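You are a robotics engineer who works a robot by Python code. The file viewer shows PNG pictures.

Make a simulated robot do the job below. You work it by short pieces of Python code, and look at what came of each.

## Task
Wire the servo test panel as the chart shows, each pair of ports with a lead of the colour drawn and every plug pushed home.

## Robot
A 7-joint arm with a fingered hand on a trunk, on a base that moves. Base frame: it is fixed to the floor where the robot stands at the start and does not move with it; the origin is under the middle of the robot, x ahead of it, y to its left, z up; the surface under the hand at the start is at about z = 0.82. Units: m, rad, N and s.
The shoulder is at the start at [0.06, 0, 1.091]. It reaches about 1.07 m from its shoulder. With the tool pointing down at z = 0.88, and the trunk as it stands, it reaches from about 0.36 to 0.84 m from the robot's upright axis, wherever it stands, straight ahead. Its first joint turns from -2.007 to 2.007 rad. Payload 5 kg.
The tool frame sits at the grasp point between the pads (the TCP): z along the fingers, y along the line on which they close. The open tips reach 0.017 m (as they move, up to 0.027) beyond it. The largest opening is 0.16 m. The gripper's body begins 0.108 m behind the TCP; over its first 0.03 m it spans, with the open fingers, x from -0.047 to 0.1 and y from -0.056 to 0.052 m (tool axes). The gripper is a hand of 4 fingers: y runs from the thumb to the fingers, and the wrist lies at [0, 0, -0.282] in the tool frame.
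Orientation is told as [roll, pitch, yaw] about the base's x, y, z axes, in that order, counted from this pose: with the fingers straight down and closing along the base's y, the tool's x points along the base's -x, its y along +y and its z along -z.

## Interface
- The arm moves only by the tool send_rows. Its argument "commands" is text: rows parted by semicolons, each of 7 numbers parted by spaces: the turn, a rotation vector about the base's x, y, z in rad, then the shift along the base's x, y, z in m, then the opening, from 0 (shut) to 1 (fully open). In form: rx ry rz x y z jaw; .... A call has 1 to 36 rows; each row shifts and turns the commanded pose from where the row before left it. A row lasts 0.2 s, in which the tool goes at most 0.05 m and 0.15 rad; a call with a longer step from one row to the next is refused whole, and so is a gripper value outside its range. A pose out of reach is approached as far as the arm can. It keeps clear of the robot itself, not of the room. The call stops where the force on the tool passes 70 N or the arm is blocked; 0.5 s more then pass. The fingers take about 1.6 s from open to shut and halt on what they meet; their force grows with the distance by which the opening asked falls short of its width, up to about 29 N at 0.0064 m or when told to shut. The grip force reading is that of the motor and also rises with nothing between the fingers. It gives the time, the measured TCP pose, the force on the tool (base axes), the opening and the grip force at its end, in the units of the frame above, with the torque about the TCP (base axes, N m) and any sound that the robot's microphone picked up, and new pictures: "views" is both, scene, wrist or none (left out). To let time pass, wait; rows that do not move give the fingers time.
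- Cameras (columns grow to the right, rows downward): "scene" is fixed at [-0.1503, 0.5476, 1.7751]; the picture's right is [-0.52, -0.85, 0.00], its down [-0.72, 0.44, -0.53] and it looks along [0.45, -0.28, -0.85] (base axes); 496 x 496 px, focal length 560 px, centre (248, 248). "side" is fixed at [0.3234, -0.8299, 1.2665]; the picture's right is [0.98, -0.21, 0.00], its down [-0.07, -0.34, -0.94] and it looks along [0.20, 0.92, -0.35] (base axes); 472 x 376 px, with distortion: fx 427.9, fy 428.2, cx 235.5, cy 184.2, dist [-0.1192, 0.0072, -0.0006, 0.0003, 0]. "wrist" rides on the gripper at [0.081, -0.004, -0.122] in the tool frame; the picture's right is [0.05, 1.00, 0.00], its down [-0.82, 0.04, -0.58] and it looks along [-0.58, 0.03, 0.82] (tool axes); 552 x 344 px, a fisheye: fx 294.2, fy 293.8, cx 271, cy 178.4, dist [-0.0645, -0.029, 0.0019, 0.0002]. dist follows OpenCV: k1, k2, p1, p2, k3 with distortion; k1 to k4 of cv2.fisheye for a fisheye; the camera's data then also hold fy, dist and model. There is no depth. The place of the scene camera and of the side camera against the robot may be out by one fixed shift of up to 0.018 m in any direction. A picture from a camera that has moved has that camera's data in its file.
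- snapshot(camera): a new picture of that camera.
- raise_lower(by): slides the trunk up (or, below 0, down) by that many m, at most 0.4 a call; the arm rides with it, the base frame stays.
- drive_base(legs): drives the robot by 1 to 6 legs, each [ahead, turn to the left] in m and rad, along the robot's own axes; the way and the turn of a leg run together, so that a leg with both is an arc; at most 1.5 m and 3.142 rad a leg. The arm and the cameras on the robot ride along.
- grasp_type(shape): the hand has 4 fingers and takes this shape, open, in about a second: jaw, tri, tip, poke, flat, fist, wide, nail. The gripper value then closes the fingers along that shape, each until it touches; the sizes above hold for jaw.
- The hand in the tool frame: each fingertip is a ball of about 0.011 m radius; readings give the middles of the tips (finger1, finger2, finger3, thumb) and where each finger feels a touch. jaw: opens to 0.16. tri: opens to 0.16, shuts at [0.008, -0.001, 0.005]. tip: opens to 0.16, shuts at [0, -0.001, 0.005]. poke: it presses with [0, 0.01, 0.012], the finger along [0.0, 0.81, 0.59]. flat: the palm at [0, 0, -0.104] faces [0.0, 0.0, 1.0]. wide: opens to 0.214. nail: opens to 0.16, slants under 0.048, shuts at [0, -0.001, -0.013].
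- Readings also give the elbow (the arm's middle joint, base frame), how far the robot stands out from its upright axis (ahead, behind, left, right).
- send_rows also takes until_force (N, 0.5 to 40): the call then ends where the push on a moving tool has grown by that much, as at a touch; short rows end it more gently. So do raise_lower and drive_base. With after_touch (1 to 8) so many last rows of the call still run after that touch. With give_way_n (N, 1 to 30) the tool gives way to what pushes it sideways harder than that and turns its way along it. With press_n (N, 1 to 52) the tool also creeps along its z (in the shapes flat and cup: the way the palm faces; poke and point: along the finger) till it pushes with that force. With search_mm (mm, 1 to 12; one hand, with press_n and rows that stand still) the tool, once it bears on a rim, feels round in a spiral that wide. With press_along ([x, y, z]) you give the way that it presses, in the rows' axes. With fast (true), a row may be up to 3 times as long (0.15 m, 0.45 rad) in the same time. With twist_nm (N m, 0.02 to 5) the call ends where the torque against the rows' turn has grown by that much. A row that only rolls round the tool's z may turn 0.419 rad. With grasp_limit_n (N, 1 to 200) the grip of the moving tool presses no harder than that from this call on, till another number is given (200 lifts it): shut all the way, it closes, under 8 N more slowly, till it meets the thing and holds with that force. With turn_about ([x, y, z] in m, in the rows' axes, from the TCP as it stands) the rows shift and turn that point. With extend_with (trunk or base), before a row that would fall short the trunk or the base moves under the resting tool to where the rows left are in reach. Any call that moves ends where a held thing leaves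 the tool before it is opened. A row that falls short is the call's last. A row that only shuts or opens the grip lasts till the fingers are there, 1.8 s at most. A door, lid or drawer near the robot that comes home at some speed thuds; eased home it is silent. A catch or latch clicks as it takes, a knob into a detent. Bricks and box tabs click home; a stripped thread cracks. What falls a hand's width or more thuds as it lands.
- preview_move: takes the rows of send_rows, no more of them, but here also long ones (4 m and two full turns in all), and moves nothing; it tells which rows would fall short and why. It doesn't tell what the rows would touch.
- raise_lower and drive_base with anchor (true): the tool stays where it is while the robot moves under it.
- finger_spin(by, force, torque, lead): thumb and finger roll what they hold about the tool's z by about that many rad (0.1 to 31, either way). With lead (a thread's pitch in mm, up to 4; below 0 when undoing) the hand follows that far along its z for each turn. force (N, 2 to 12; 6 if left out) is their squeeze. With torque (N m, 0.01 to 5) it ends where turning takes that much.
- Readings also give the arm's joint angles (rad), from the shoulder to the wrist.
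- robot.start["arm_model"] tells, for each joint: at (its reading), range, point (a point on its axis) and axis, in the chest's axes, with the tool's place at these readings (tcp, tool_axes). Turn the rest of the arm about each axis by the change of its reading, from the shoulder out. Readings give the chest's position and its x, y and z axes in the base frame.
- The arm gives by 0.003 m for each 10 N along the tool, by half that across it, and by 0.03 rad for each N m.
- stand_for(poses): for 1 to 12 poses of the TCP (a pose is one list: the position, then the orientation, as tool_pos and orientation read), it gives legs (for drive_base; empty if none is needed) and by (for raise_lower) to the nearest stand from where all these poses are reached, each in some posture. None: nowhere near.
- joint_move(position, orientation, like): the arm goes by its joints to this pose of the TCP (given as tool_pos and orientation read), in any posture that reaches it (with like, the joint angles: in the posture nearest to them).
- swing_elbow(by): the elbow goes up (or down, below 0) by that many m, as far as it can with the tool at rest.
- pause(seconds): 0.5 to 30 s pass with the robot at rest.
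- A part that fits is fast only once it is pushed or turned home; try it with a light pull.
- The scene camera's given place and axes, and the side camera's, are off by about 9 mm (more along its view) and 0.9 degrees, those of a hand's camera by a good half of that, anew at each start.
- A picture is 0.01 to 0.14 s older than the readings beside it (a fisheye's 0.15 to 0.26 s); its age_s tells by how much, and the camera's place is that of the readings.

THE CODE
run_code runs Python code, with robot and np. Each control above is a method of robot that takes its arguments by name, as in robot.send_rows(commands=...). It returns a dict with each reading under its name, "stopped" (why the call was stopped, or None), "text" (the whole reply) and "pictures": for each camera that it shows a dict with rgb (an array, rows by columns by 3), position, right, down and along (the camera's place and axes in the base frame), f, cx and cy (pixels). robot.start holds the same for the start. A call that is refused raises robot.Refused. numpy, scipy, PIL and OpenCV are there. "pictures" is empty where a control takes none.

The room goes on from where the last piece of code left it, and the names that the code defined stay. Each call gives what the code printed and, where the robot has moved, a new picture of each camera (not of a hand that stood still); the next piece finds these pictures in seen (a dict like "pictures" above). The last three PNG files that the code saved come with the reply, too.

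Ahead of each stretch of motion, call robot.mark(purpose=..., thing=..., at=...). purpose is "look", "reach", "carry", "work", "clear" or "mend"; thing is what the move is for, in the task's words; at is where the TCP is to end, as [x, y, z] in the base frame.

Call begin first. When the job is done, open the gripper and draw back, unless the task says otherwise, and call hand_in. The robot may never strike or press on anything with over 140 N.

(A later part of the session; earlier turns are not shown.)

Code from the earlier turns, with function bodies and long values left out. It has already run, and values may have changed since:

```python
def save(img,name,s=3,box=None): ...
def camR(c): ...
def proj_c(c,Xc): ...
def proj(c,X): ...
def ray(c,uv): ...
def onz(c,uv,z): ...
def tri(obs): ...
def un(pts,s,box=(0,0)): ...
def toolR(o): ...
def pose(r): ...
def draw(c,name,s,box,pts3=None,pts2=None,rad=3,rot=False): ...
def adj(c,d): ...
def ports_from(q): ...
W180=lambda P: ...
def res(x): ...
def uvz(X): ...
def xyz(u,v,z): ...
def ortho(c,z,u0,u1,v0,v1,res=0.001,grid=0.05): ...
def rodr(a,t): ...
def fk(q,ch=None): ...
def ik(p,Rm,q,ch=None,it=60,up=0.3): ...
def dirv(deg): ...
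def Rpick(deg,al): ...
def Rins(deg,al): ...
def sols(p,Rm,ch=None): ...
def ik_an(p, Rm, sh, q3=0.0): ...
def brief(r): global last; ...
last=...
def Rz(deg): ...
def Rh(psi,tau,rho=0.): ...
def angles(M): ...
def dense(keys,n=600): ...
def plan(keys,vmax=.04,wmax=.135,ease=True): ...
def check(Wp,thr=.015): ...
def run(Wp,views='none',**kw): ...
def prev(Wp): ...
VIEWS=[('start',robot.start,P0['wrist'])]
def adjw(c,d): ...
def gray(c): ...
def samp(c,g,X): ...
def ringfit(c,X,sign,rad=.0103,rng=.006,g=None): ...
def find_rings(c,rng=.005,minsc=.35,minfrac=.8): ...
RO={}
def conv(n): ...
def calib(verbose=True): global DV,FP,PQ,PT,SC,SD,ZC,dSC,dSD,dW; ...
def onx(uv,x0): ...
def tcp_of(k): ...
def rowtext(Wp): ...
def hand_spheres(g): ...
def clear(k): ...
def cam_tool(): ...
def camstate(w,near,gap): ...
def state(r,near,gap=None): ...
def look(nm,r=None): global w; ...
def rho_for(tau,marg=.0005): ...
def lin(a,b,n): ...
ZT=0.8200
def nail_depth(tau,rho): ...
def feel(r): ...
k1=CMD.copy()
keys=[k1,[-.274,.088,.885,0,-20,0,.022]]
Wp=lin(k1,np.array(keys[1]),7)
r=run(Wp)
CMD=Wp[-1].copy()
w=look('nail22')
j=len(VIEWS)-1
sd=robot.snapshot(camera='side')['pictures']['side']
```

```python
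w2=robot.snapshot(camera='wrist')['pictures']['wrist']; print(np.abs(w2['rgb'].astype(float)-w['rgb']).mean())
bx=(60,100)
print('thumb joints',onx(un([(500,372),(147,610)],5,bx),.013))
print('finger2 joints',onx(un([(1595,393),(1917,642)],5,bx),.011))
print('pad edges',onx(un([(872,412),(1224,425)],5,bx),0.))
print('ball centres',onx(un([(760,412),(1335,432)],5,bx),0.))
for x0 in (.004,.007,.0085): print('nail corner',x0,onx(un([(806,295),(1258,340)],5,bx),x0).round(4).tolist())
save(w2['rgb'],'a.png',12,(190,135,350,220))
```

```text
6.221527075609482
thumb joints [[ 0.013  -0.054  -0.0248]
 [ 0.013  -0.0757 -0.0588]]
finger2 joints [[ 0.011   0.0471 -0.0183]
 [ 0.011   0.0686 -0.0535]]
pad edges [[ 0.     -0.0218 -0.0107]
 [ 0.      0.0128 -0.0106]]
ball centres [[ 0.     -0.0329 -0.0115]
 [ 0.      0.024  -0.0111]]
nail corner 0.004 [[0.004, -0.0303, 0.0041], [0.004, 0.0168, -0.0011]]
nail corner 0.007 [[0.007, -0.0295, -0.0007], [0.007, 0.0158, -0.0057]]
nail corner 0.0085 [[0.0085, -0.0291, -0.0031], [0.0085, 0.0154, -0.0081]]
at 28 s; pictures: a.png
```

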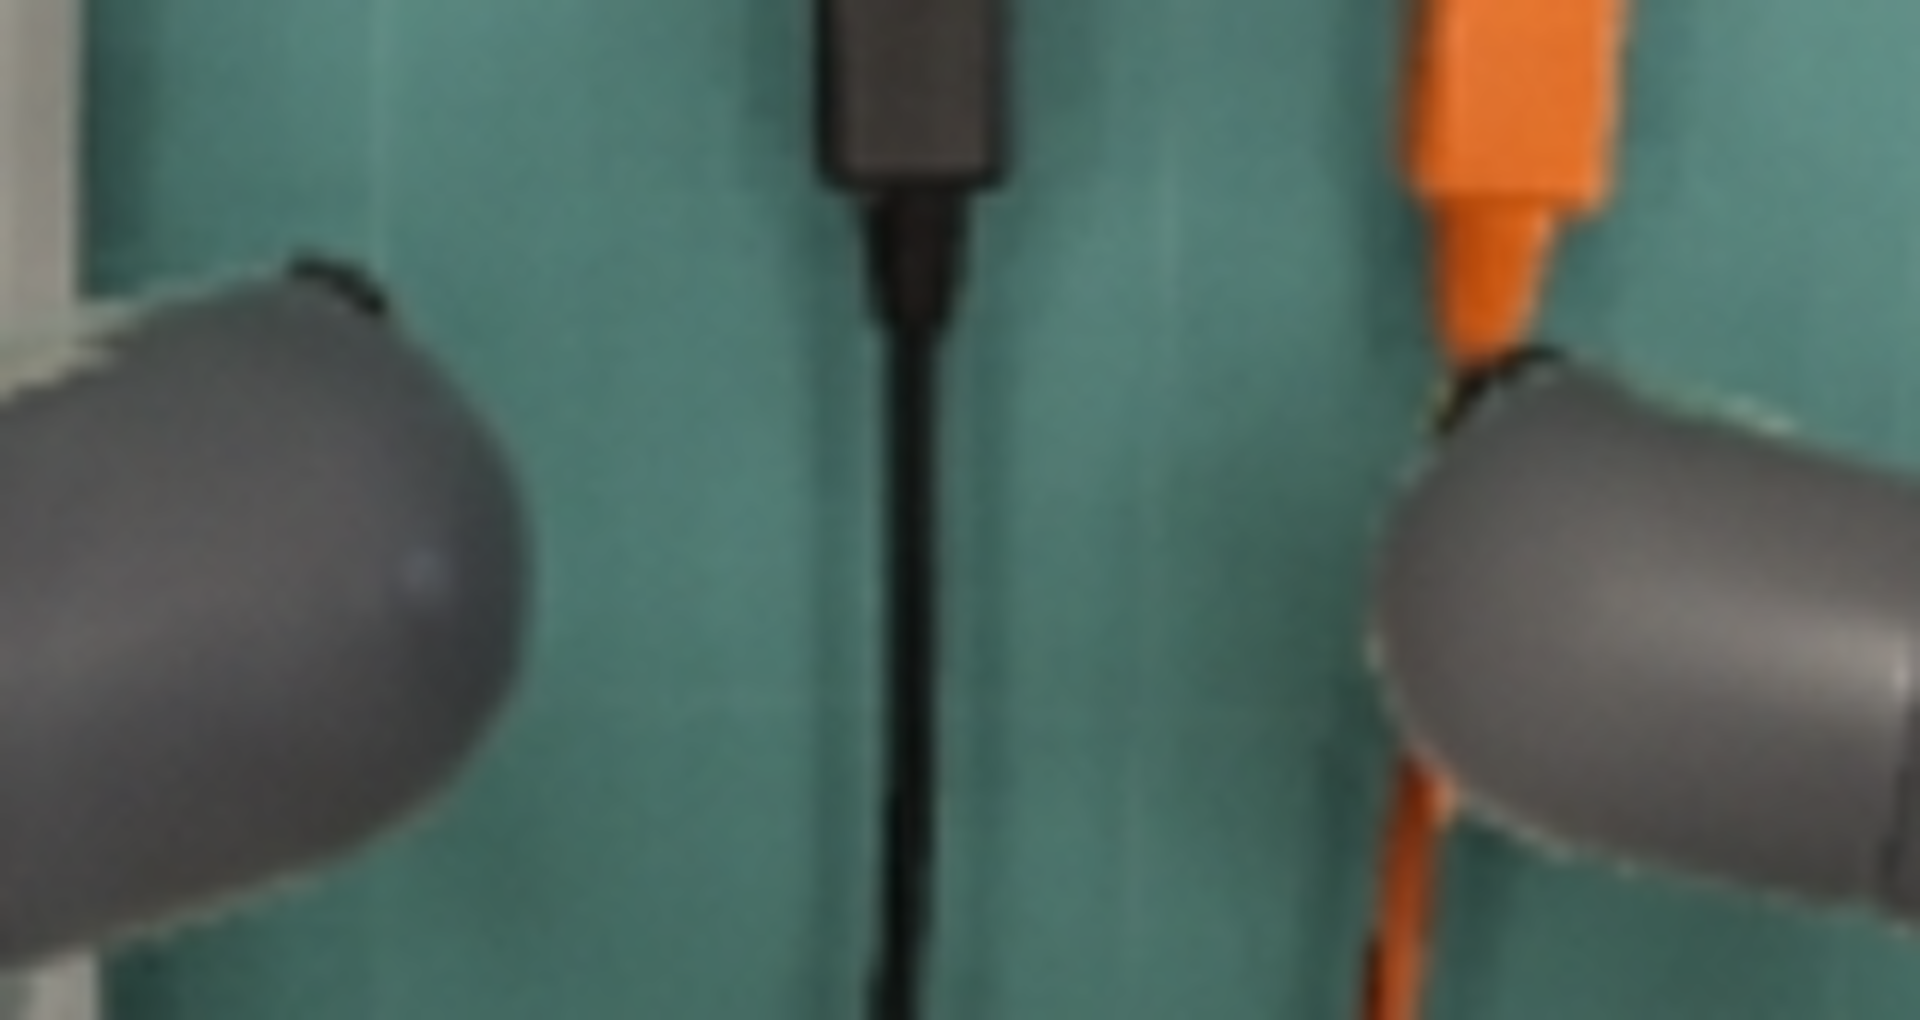

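```python
robot.mark(purpose='mend',thing='black lead',at=list(xyz(-.275,.095,.84)))
k0=CMD.copy(); k1=np.r_[-.285,.062,.895,0,-30,1,.022]
check([np.r_[k1[:6],.16]]*2)
r=run(plan([k0,k1])); CMD=k1.copy()
r=brief(robot.grasp_type(shape='tip')); feel(r)
k1[6]=.016
tau,rho=45,2.6
zp=ZT+nail_depth(tau,rho)
keys=[k1,[-.287,.075,.88,0,-36,1.5,.016],[-.286,.095,zp+.02,0,-44,rho,.016],[-.282,.0955,zp+.004,0,-tau,rho,.016]]
Wp=plan(keys,vmax=.008,wmax=.05); Wp=np.vstack([Wp,Wp[-1]]); check(Wp)
r=run(Wp); CMD=Wp[-1].copy(); feel(r); w=look('lowK2'); print(camstate(w,0,0)-CMD); save(w['rgb'],'a.png',6,(170,70,390,220))
```

```text
rows 1 tight: {}
t=28.8 uvz=[-0.2867  0.0597  0.899 ] F(uvz)=[ 0.4  0.8 -0.1] gap=0.0224 gf=0.0 q=[ 0.35  0.62  0.08  1.7  -0.93  1.36 -2.75] stop=None
t=29.7 uvz=[-0.2872  0.0607  0.8984] F(uvz)=[ 0.4 -0.1 -0.6] gap=0.1578 gf=0.0 q=[ 0.35  0.62  0.08  1.7  -0.93  1.36 -2.75] stop=None
['moment: [-0.01, -0.01, 0.01]', 'fingertips: [[0.0303, 0.1215, -0.0119], [0.0, 0.0894, 0.007], [-0.0292, 0.1203, -0.0099], [0.0006, -0.0872, 0.006]]']
rows 12 tight: {'fing/table': (12, 11), 'thumb/table': (10, 11), 'thk/chart': (6, 11), 'sp3/table': (7, 11)}
t=32.6 uvz=[-0.2844  0.0941  0.8446] F(uvz)=[-0.7 -0.4  0. ] gap=0.0199 gf=0.2 q=[ 0.22  0.91 -0.03  1.46 -1.1   1.57 -2.78] stop=None
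['moment: [0.01, 0.02, 0.04]', 'fingertips: [[0.0299, 0.1204, -0.0106], [0.0001, 0.0171, 0.0064], [-0.0301, 0.1191, -0.0092], [-0.0003, -0.0254, 0.0035]]', "joints allow a turn about the tool's z of: [6.283, -0.175]"]
[ 0.0003 -0.0016  0.0003  0.0233  0.0175  0.5275 -0.016 ]
at 33 s; pictures: scene, wrist, side, a.png
```

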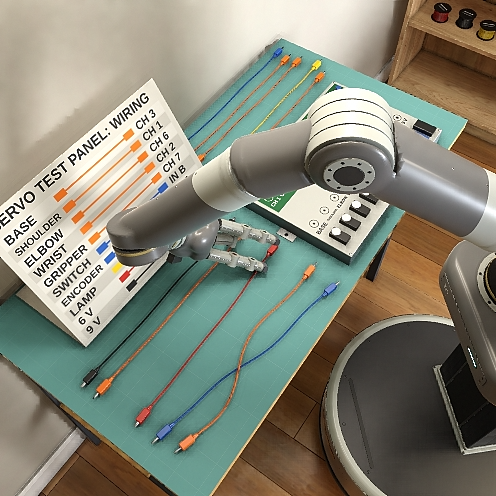

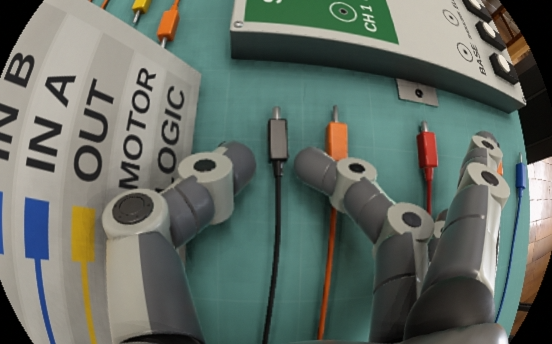

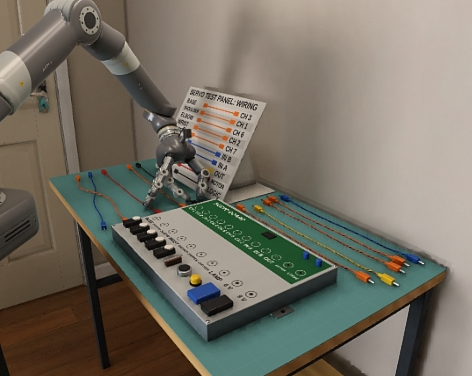

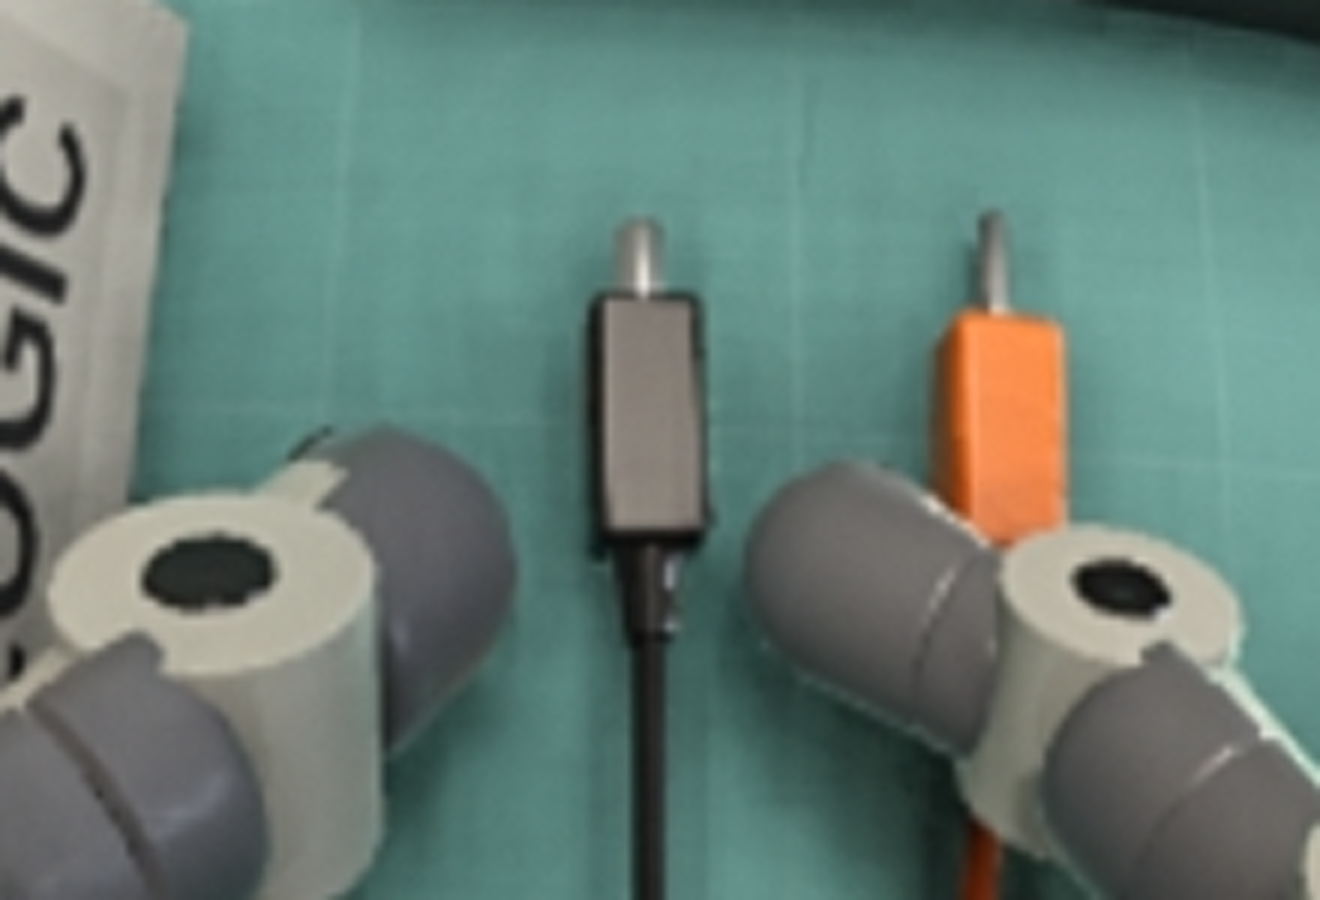

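```python
bx=(170,70)
q=uvz(onz(w,un([(595,293),(700,293),(598,540),(712,538)],6,bx),ZT+.012)); print(q, uvz(onz(w,un([(640,217)],6,bx),ZT+.006)))
s=camstate(w,0,.016); print(s)
vax=q[:,1].mean(); urear=q[2:,0].mean()
CMD=s.copy(); CMD[5]=2.8
k1=np.r_[urear+.0055,vax+.0003,zp+.0015,0,-tau,rho,.016]
k2=k1+[0,0,-.004,0,0,0,0]
r=run(np.vstack([lin(CMD,k1,3),k1])); feel(r)
r=run(lin(k1,k2,8),until_force=1.5); feel(r); w=look('tK2'); CMD=camstate(w,0,.016); print(CMD, CMD[2]-ZT)
save(w['rgb'],'a.png',6,(170,70,390,220))
```

```text
[[-0.2508  0.098   0.832 ]
 [-0.25    0.0876  0.832 ]
 [-0.2759  0.0968  0.832 ]
 [-0.2751  0.0859  0.832 ]] [[-0.2395  0.0932  0.826 ]]
[ -0.2817   0.0939   0.8417   0.0233 -44.9825   3.1275   0.016 ]
t=33.8 uvz=[-0.2728  0.0927  0.8409] F(uvz)=[-0.3  0.2 -0.2] gap=0.0160 gf=0.0 q=[ 0.24  0.9  -0.03  1.49 -1.1   1.54 -2.76] stop=None
['moment: [-0.03, -0.02, -0.01]', 'fingertips: [[0.03, 0.1249, -0.0148], [0.0, 0.0185, 0.0063], [-0.0292, 0.1247, -0.0153], [-0.0004, -0.0211, 0.0038]]', "joints allow a turn about the tool's z of: [6.283, -0.175]"]
t=35.3 uvz=[-0.2747  0.0934  0.8399] F(uvz)=[-0.6  0.3  1. ] gap=0.0160 gf=0.0 q=[ 0.23  0.9  -0.03  1.49 -1.1   1.54 -2.76] stop=stopped in row 5: the force on the tool changed by as much as was asked; the commanded pose now lies on the row's line, as far along as the tool got
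['moment: [-0.01, -0.06, 0.01]', 'fingertips: [[0.0302, 0.1232, -0.0131], [0.0, 0.0185, 0.0063], [-0.0292, 0.1247, -0.0153], [-0.0004, -0.0211, 0.0038]]', 'touch: [-, -, -, [-0.0081, -0.0242, 0.0185]]', "joints allow a turn about the tool's z of: [6.283, -0.175]"]
[ -0.2706   0.0936   0.8378  -0.1234 -44.8692   3.02     0.016 ] 0.01777071524962215
at 35 s; pictures: scene, wrist, side, a.png
```

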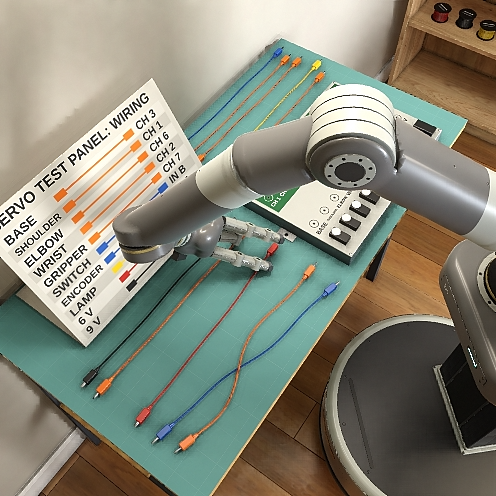

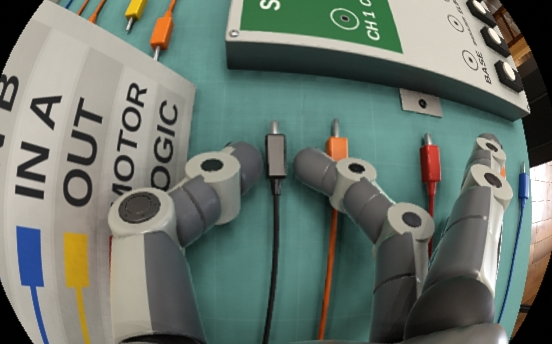

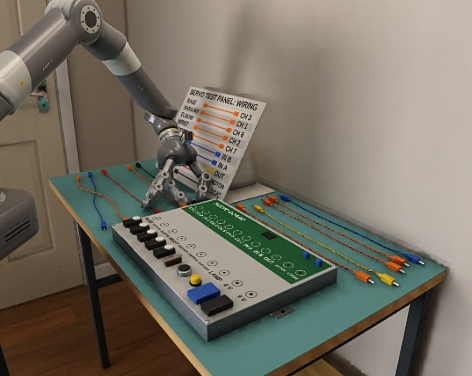

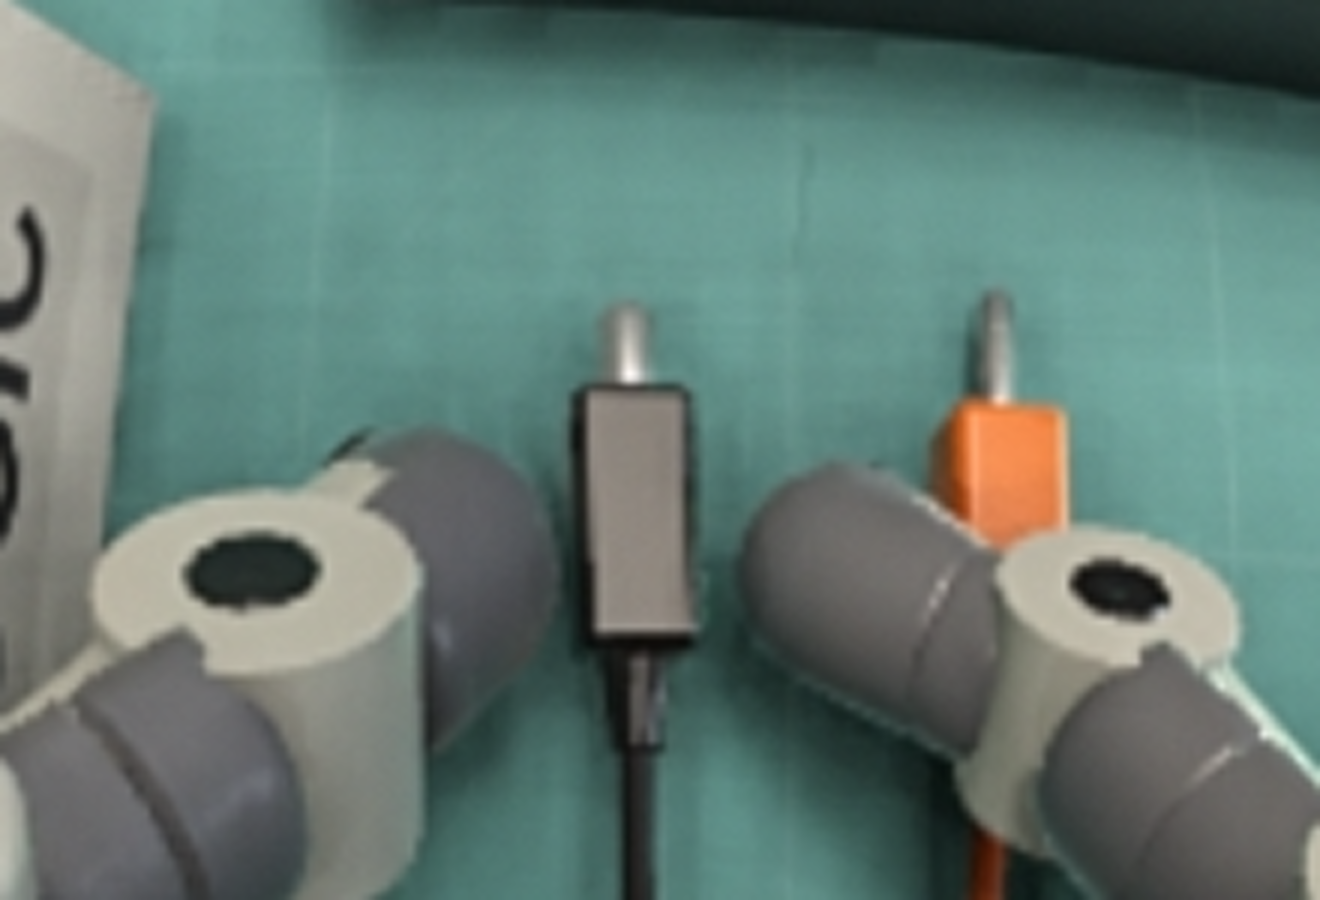

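```python
k=CMD.copy(); k[6]=.007
r=run(np.vstack([CMD,k,k,k]),grasp_limit_n=6); feel(r); CMD=k.copy()
w=look('gK2'); print(camstate(w,0,0)-CMD); save(w['rgb'],'a.png',6,(170,70,390,220))
```

```text
t=36.8 uvz=[-0.2747  0.0913  0.8423] F(uvz)=[-0.2 -1.7  5.2] gap=0.0076 gf=4.8 q=[ 0.24  0.9  -0.03  1.48 -1.1   1.55 -2.76] stop=None
['moment: [-0.06, 0.35, -0.05]', 'fingertips: [[0.0297, 0.1099, -0.0032], [-0.0003, 0.0107, 0.0039], [-0.0294, 0.1103, -0.0032], [0.0001, -0.014, 0.0028]]', 'touch: [-, [-0.0046, 0.0057, 0.0078], [-0.0361, 0.1093, 0.0038], [-0.0034, -0.0062, 0.0072]]', "joints allow a turn about the tool's z of: [6.283, -0.175]"]
[-0.0011 -0.0009  0.0007  0.0216  0.2209  0.3184 -0.007 ]
at 37 s; pictures: scene, wrist, side, a.png
```

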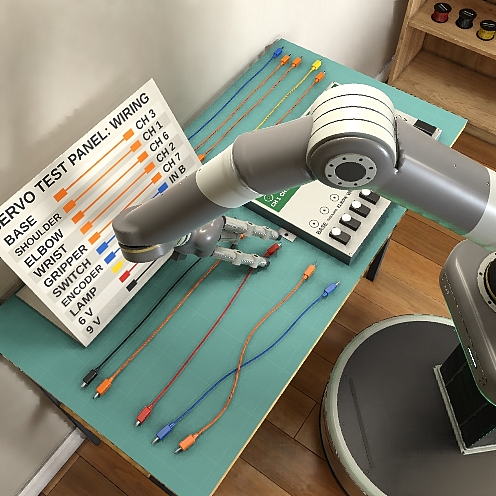

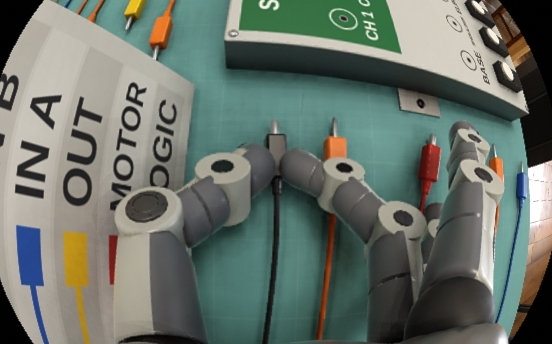

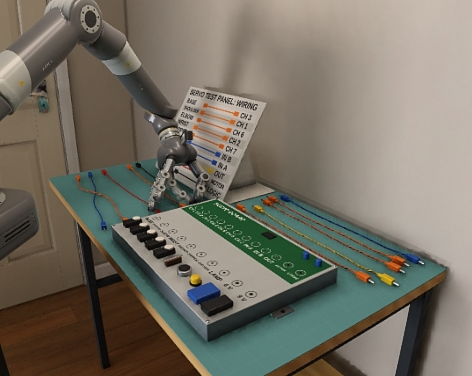

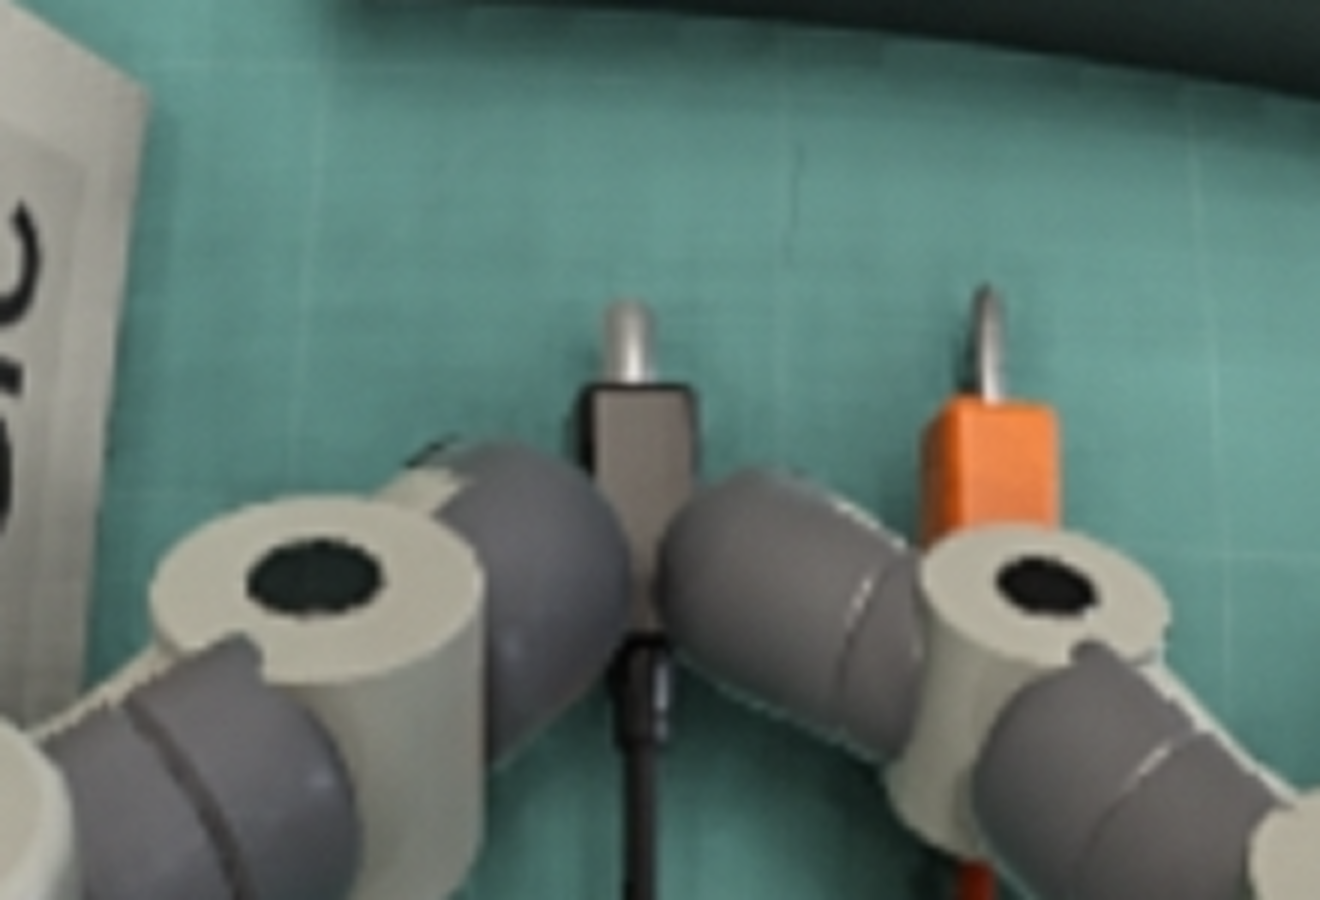

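```python
robot.mark(purpose='carry',thing='black lead',at=list(xyz(-.27,.085,.86)))
k=CMD+[0,-.004,.022,0,0,0,0]
r=run(np.vstack([lin(CMD,k,4),k])); feel(r); CMD=k.copy()
w=look('liftK2'); print(camstate(w,0,0)-CMD); save(w['rgb'],'a.png',6,(170,70,390,220))
```

```text
t=38.0 uvz=[-0.2726  0.0905  0.8492] F(uvz)=[ 0.4 -0.6  0.1] gap=0.0070 gf=0.1 q=[ 0.23  0.88 -0.04  1.5  -1.1   1.55 -2.76] stop=stopped in row 4: the held thing left the tool; the commanded pose is now the measured one
['moment: [0.02, -0.04, 0.03]', 'fingertips: [[0.03, 0.1211, -0.0119], [-0.001, 0.0143, 0.0056], [-0.0299, 0.1211, -0.0116], [0.0006, -0.0149, 0.0035]]', "joints allow a turn about the tool's z of: [6.283, -0.175]"]
[ 0.0015  0.0008 -0.0124 -0.0501 -0.1083 -0.1877 -0.007 ]
at 38 s; pictures: scene, wrist, side, a.png
```

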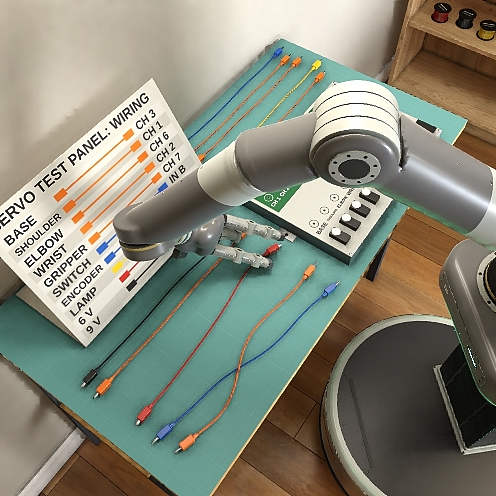

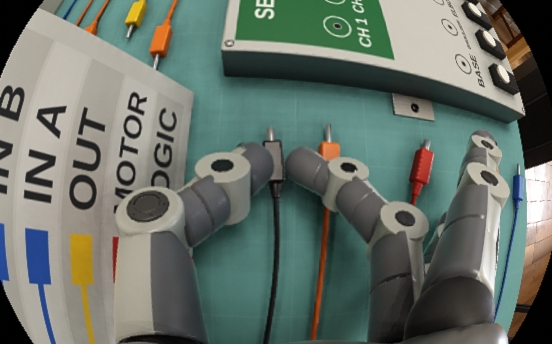

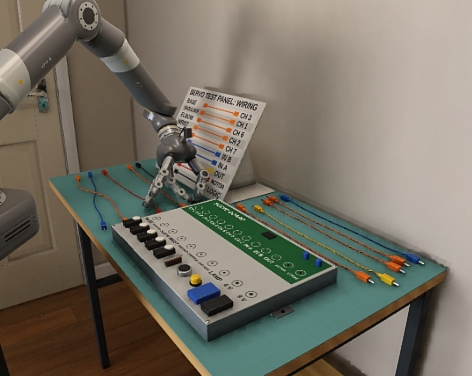

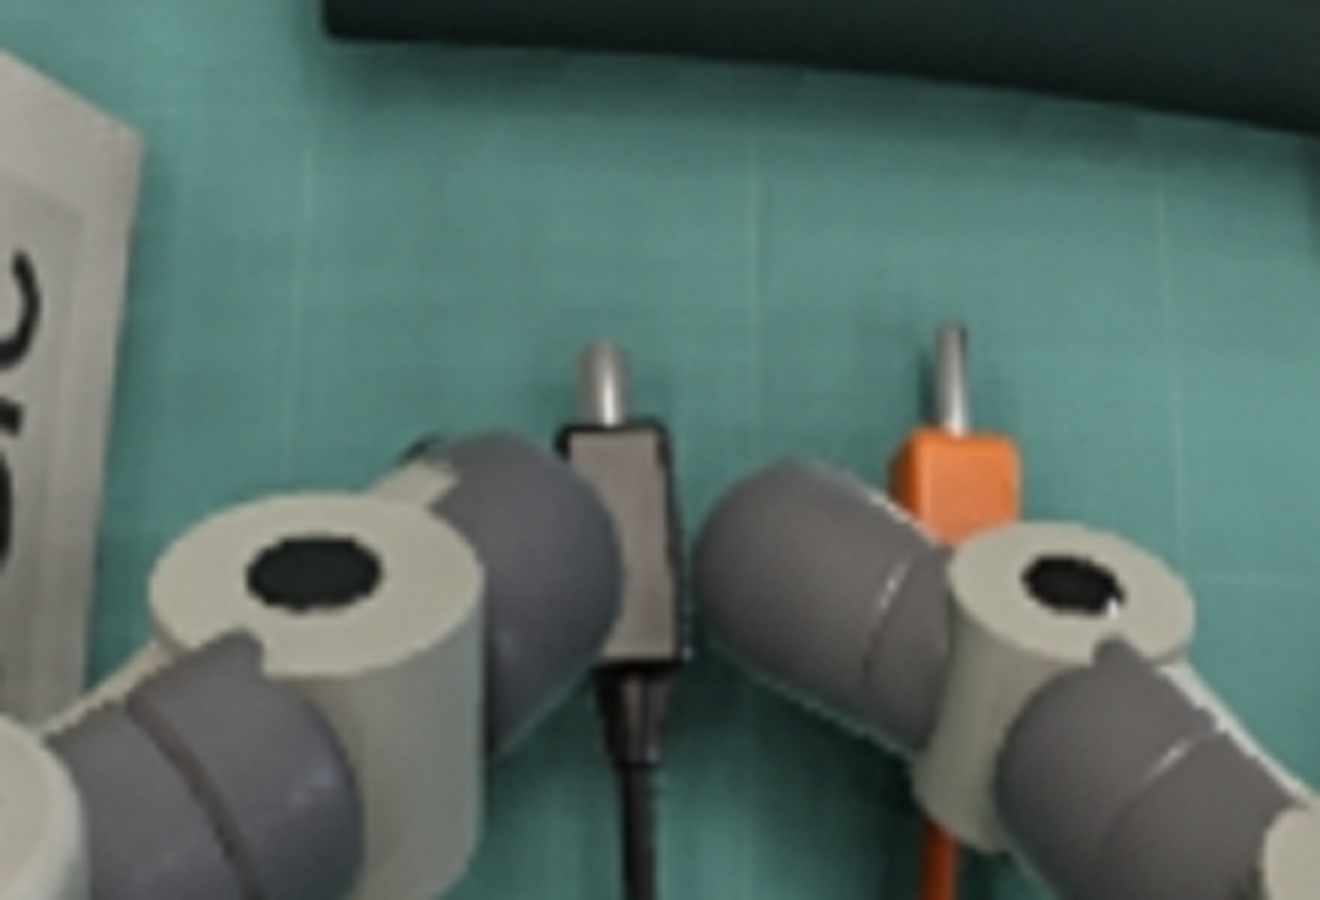

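```python
bx=(170,70)
q=uvz(onz(w,un([(560,427),(665,423),(580,665),(682,660)],6,bx),ZT+.012)); print(q, uvz(onz(w,un([(604,340)],6,bx),ZT+.006)))
CMD=camstate(w,0,.017); print(CMD)
vax=q[:,1].mean(); urear=q[2:,0].mean()
keys=[CMD,[urear+.009,vax+.001,ZT+.028,1,-20,2.5,.017],[urear+.009,vax+.001,ZT+.021,2,0,2.5,.017]]
Wp=plan(keys); Wp=np.vstack([Wp,Wp[-1]]); check(Wp); t=prev(Wp)
if t.startswith('every'):
    robot.mark(purpose='mend',thing='black lead',at=list(xyz(urear+.009,vax,.84)))
    r=run(Wp); feel(r); CMD=Wp[-1].copy(); w=look('vK'); print(camstate(w,0,0)-CMD); save(w['rgb'],'a.png',6,(170,70,390,220))
```

```text
[[-0.2505  0.0971  0.832 ]
 [-0.2495  0.0866  0.832 ]
 [-0.2743  0.0943  0.832 ]
 [-0.2734  0.0844  0.832 ]] [[-0.2388  0.0925  0.826 ]]
[ -0.2691   0.0904   0.8474  -0.1736 -44.9775   2.8323   0.017 ]
rows 9 tight: {'fing/table': (11, 8), 'thumb/table': (10, 8), 'thk/chart': (13, 0), 'sp3/table': (14, 0)}
every row is in reach
t=39.9 uvz=[-0.2657  0.0912  0.8449] F(uvz)=[-0.4  0.4  0. ] gap=0.0174 gf=0.1 q=[ 0.92  0.66  0.44  1.76 -0.61  0.98 -3.  ] stop=None
['moment: [-0.01, -0.03, -0.01]', 'fingertips: [[0.0306, 0.1223, -0.0135], [0.0004, 0.0191, 0.0066], [-0.0299, 0.1246, -0.0152], [0.0002, -0.0211, 0.0036]]', "joints allow a turn about the tool's z of: [6.283, -0.175]"]
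[-0.0009  0.0016 -0.0011  0.152  -0.1332 -0.2726 -0.017 ]
at 40 s; pictures: scene, wrist, side, a.png
```

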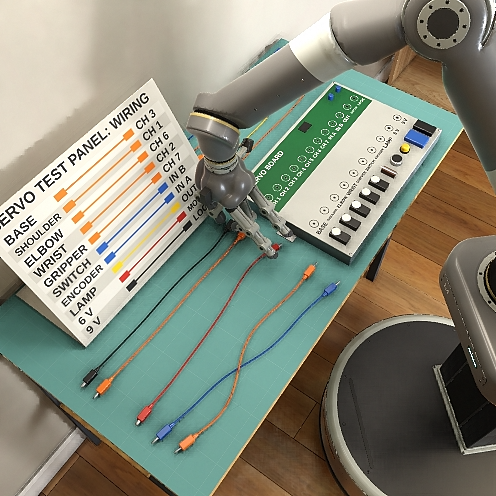

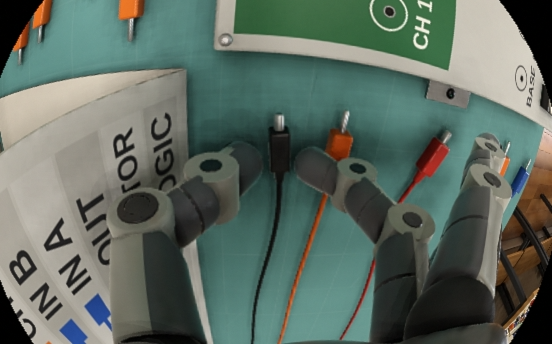

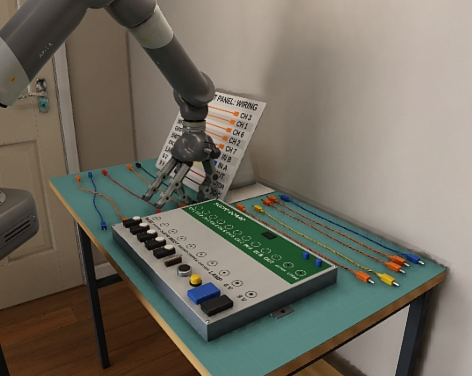

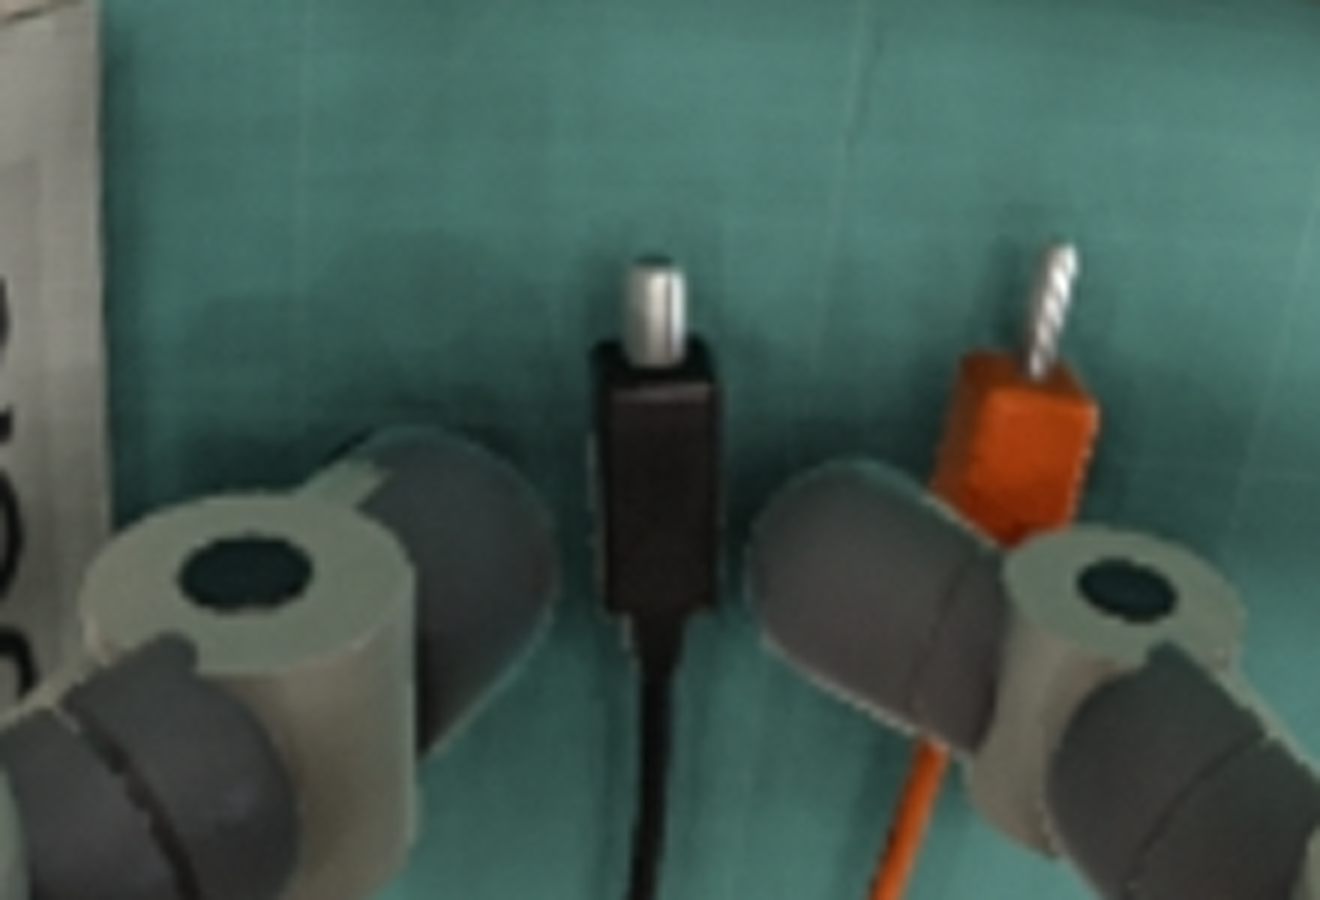

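```python
CMD=camstate(w,0,.017); CMD[5]=2.5
k=CMD+[0,0,-.009,0,0,0,0]
r=run(lin(CMD,k,8),until_force=3); feel(r); w=look('vK2'); s=camstate(w,0,.017); print(s,s[2]-ZT)
k=s.copy(); k[6]=.007
r=run(np.vstack([s,k,k,k]),grasp_limit_n=4); feel(r); CMD=k.copy()
w=look('vK3'); print(camstate(w,0,0)-CMD); save(w['rgb'],'a.png',6,(170,70,390,220))
```

```text
t=41.9 uvz=[-0.2658  0.0917  0.8387] F(uvz)=[0.4 0.2 1.2] gap=0.0173 gf=0.1 q=[ 0.96  0.69  0.49  1.76 -0.67  0.98 -2.96] stop=stopped in row 7: the force on the tool changed by as much as was asked; the commanded pose now lies on the row's line, as far along as the tool got
['moment: [-0.02, 0.01, 0.0]', 'fingertips: [[0.0306, 0.1223, -0.0135], [0.0004, 0.0191, 0.0066], [-0.0299, 0.1246, -0.0152], [0.0002, -0.0211, 0.0036]]', 'touch: [-, [-0.0009, 0.0326, 0.0087], -, [0.0007, -0.0231, 0.0192]]', "joints allow a turn about the tool's z of: [6.283, -0.175]"]
[-0.2672  0.0926  0.8358  2.1437  0.0447  2.3136  0.017 ] 0.015791276319594427
t=43.0 uvz=[-0.2658  0.0917  0.8386] F(uvz)=[ 0.4  0.5 -0.3] gap=0.0099 gf=3.8 q=[ 0.96  0.69  0.49  1.76 -0.67  0.98 -2.96] stop=None
['moment: [-0.02, -0.01, 0.0]', 'fingertips: [[0.0301, 0.1119, -0.004], [-0.001, 0.0144, 0.0059], [-0.0298, 0.1072, -0.0022], [-0.0002, -0.0167, 0.0038]]', 'touch: [-, [0.0, 0.0051, 0.0067], -, [-0.0005, -0.008, 0.0091]]', "joints allow a turn about the tool's z of: [6.283, -0.175]"]
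[ 0.0001 -0.0001 -0.      0.004  -0.0016 -0.0176 -0.007 ]
at 43 s; pictures: scene, wrist, side, a.png
```

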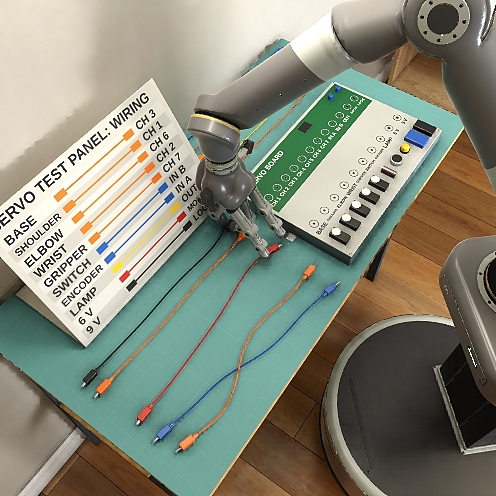

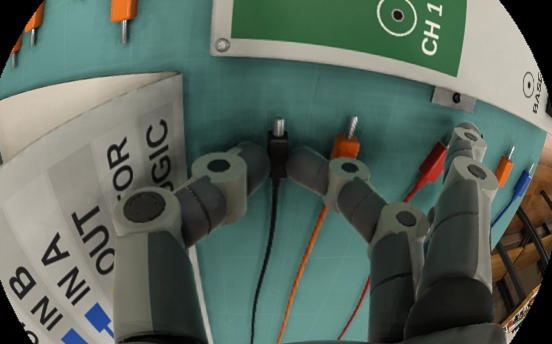

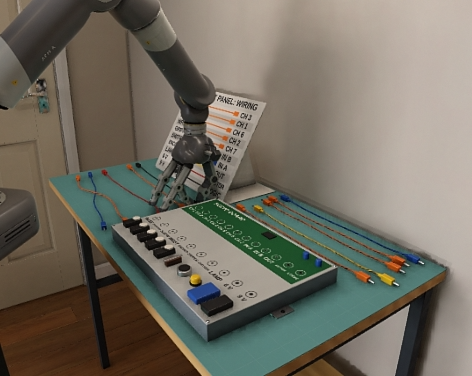

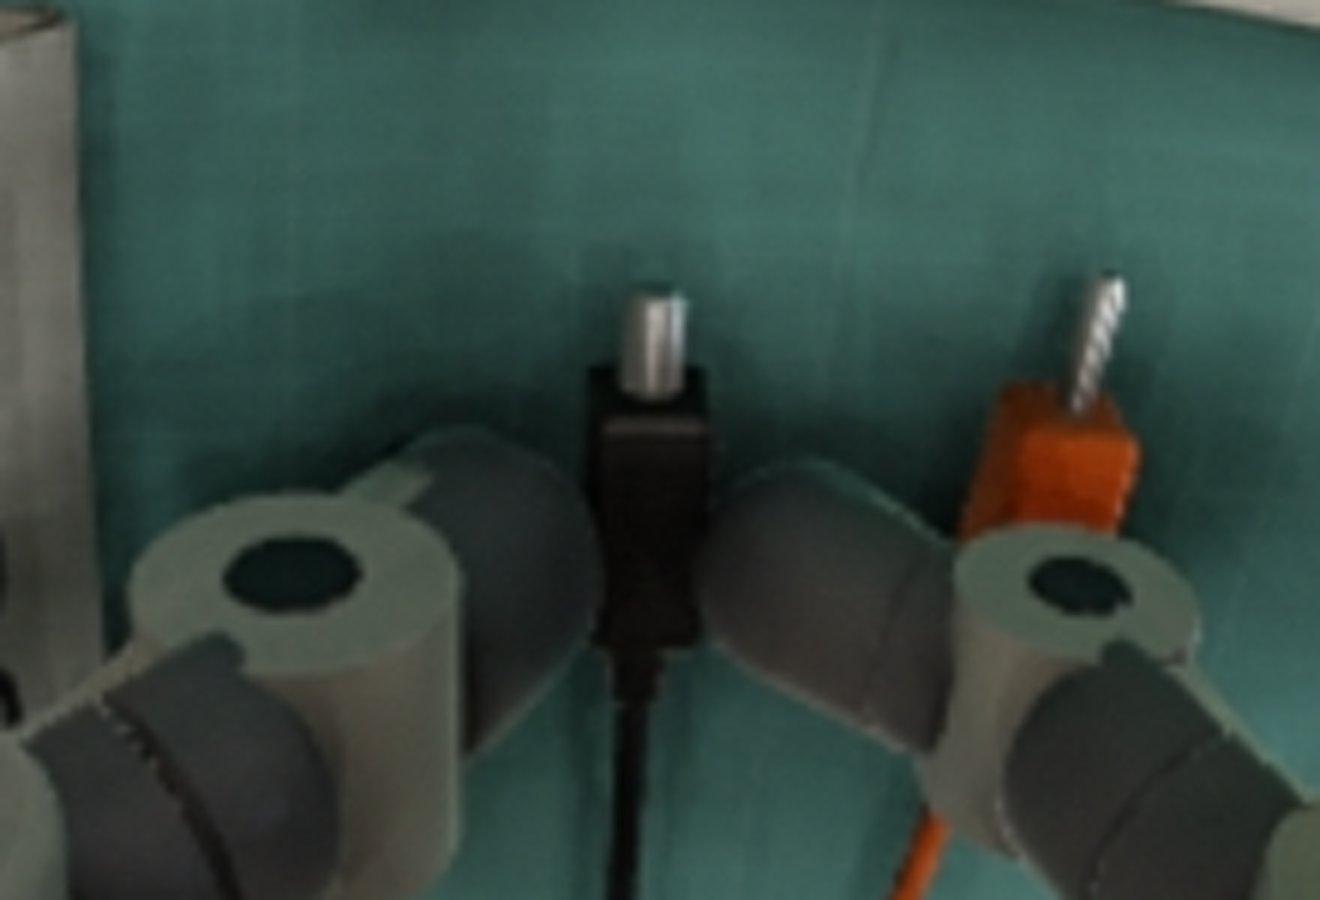

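```python
bx=(170,70)
qo=uvz(onz(w,un([(1030,432),(1140,440)],6,bx),ZT+.012)); po=uvz(onz(w,un([(1110,275),(1082,408)],6,bx),ZT+.006)); print(qo,po)
qk=uvz(onz(w,un([(600,428),(714,428)],6,bx),ZT+.012)); pk=uvz(onz(w,un([(655,295),(652,385)],6,bx),ZT+.006)); print(qk,pk)
robot.mark(purpose='carry',thing='black lead',at=list(xyz(-.267,.057,.852)))
dv=qo[:,1].mean()-qk[:,1].mean(); du=qo[:,0].mean()-qk[:,0].mean(); print(du,dv)
keys=[CMD,CMD+[0,-.002,.012,0,0,0,0],CMD+[0,dv*.5,.021,-1,0,0,0],CMD+[du+.001,dv,.02,-2,-1,0,0]]
Wp=plan(keys,vmax=.009); Wp=np.vstack([Wp,Wp[-1]])
r=run(Wp); feel(r); CMD=Wp[-1].copy(); w=look('overO2'); print(camstate(w,0,0)-CMD); save(w['rgb'],'a.png',6,(170,70,390,220))
```

```text
[[-0.2514  0.0585  0.832 ]
 [-0.2512  0.0477  0.832 ]] [[-0.2377  0.0519  0.826 ]
 [-0.2515  0.0516  0.826 ]]
[[-0.254   0.0969  0.832 ]
 [-0.2534  0.087   0.832 ]] [[-0.2437  0.0927  0.826 ]
 [-0.2526  0.0921  0.826 ]]
0.0023829238514545548 -0.03885935632209532
t=45.0 uvz=[-0.2629  0.0537  0.8592] F(uvz)=[-0.5  0.6 -0.3] gap=0.0099 gf=3.6 q=[ 1.04  0.6   0.58  1.89 -0.69  0.97 -2.88] stop=None
['moment: [-0.01, -0.03, 0.04]', 'fingertips: [[0.0297, 0.114, -0.0068], [-0.001, 0.0144, 0.0059], [-0.0299, 0.1052, -0.001], [-0.0002, -0.0167, 0.0038]]', 'touch: [-, [0.0008, 0.0055, 0.0085], -, [0.0004, -0.007, 0.0073]]', "joints allow a turn about the tool's z of: [6.283, -0.349]"]
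[ 0.0007 -0.0006 -0.0006  0.0792  0.2526  0.3975 -0.007 ]
at 45 s; pictures: scene, wrist, side, a.png
```

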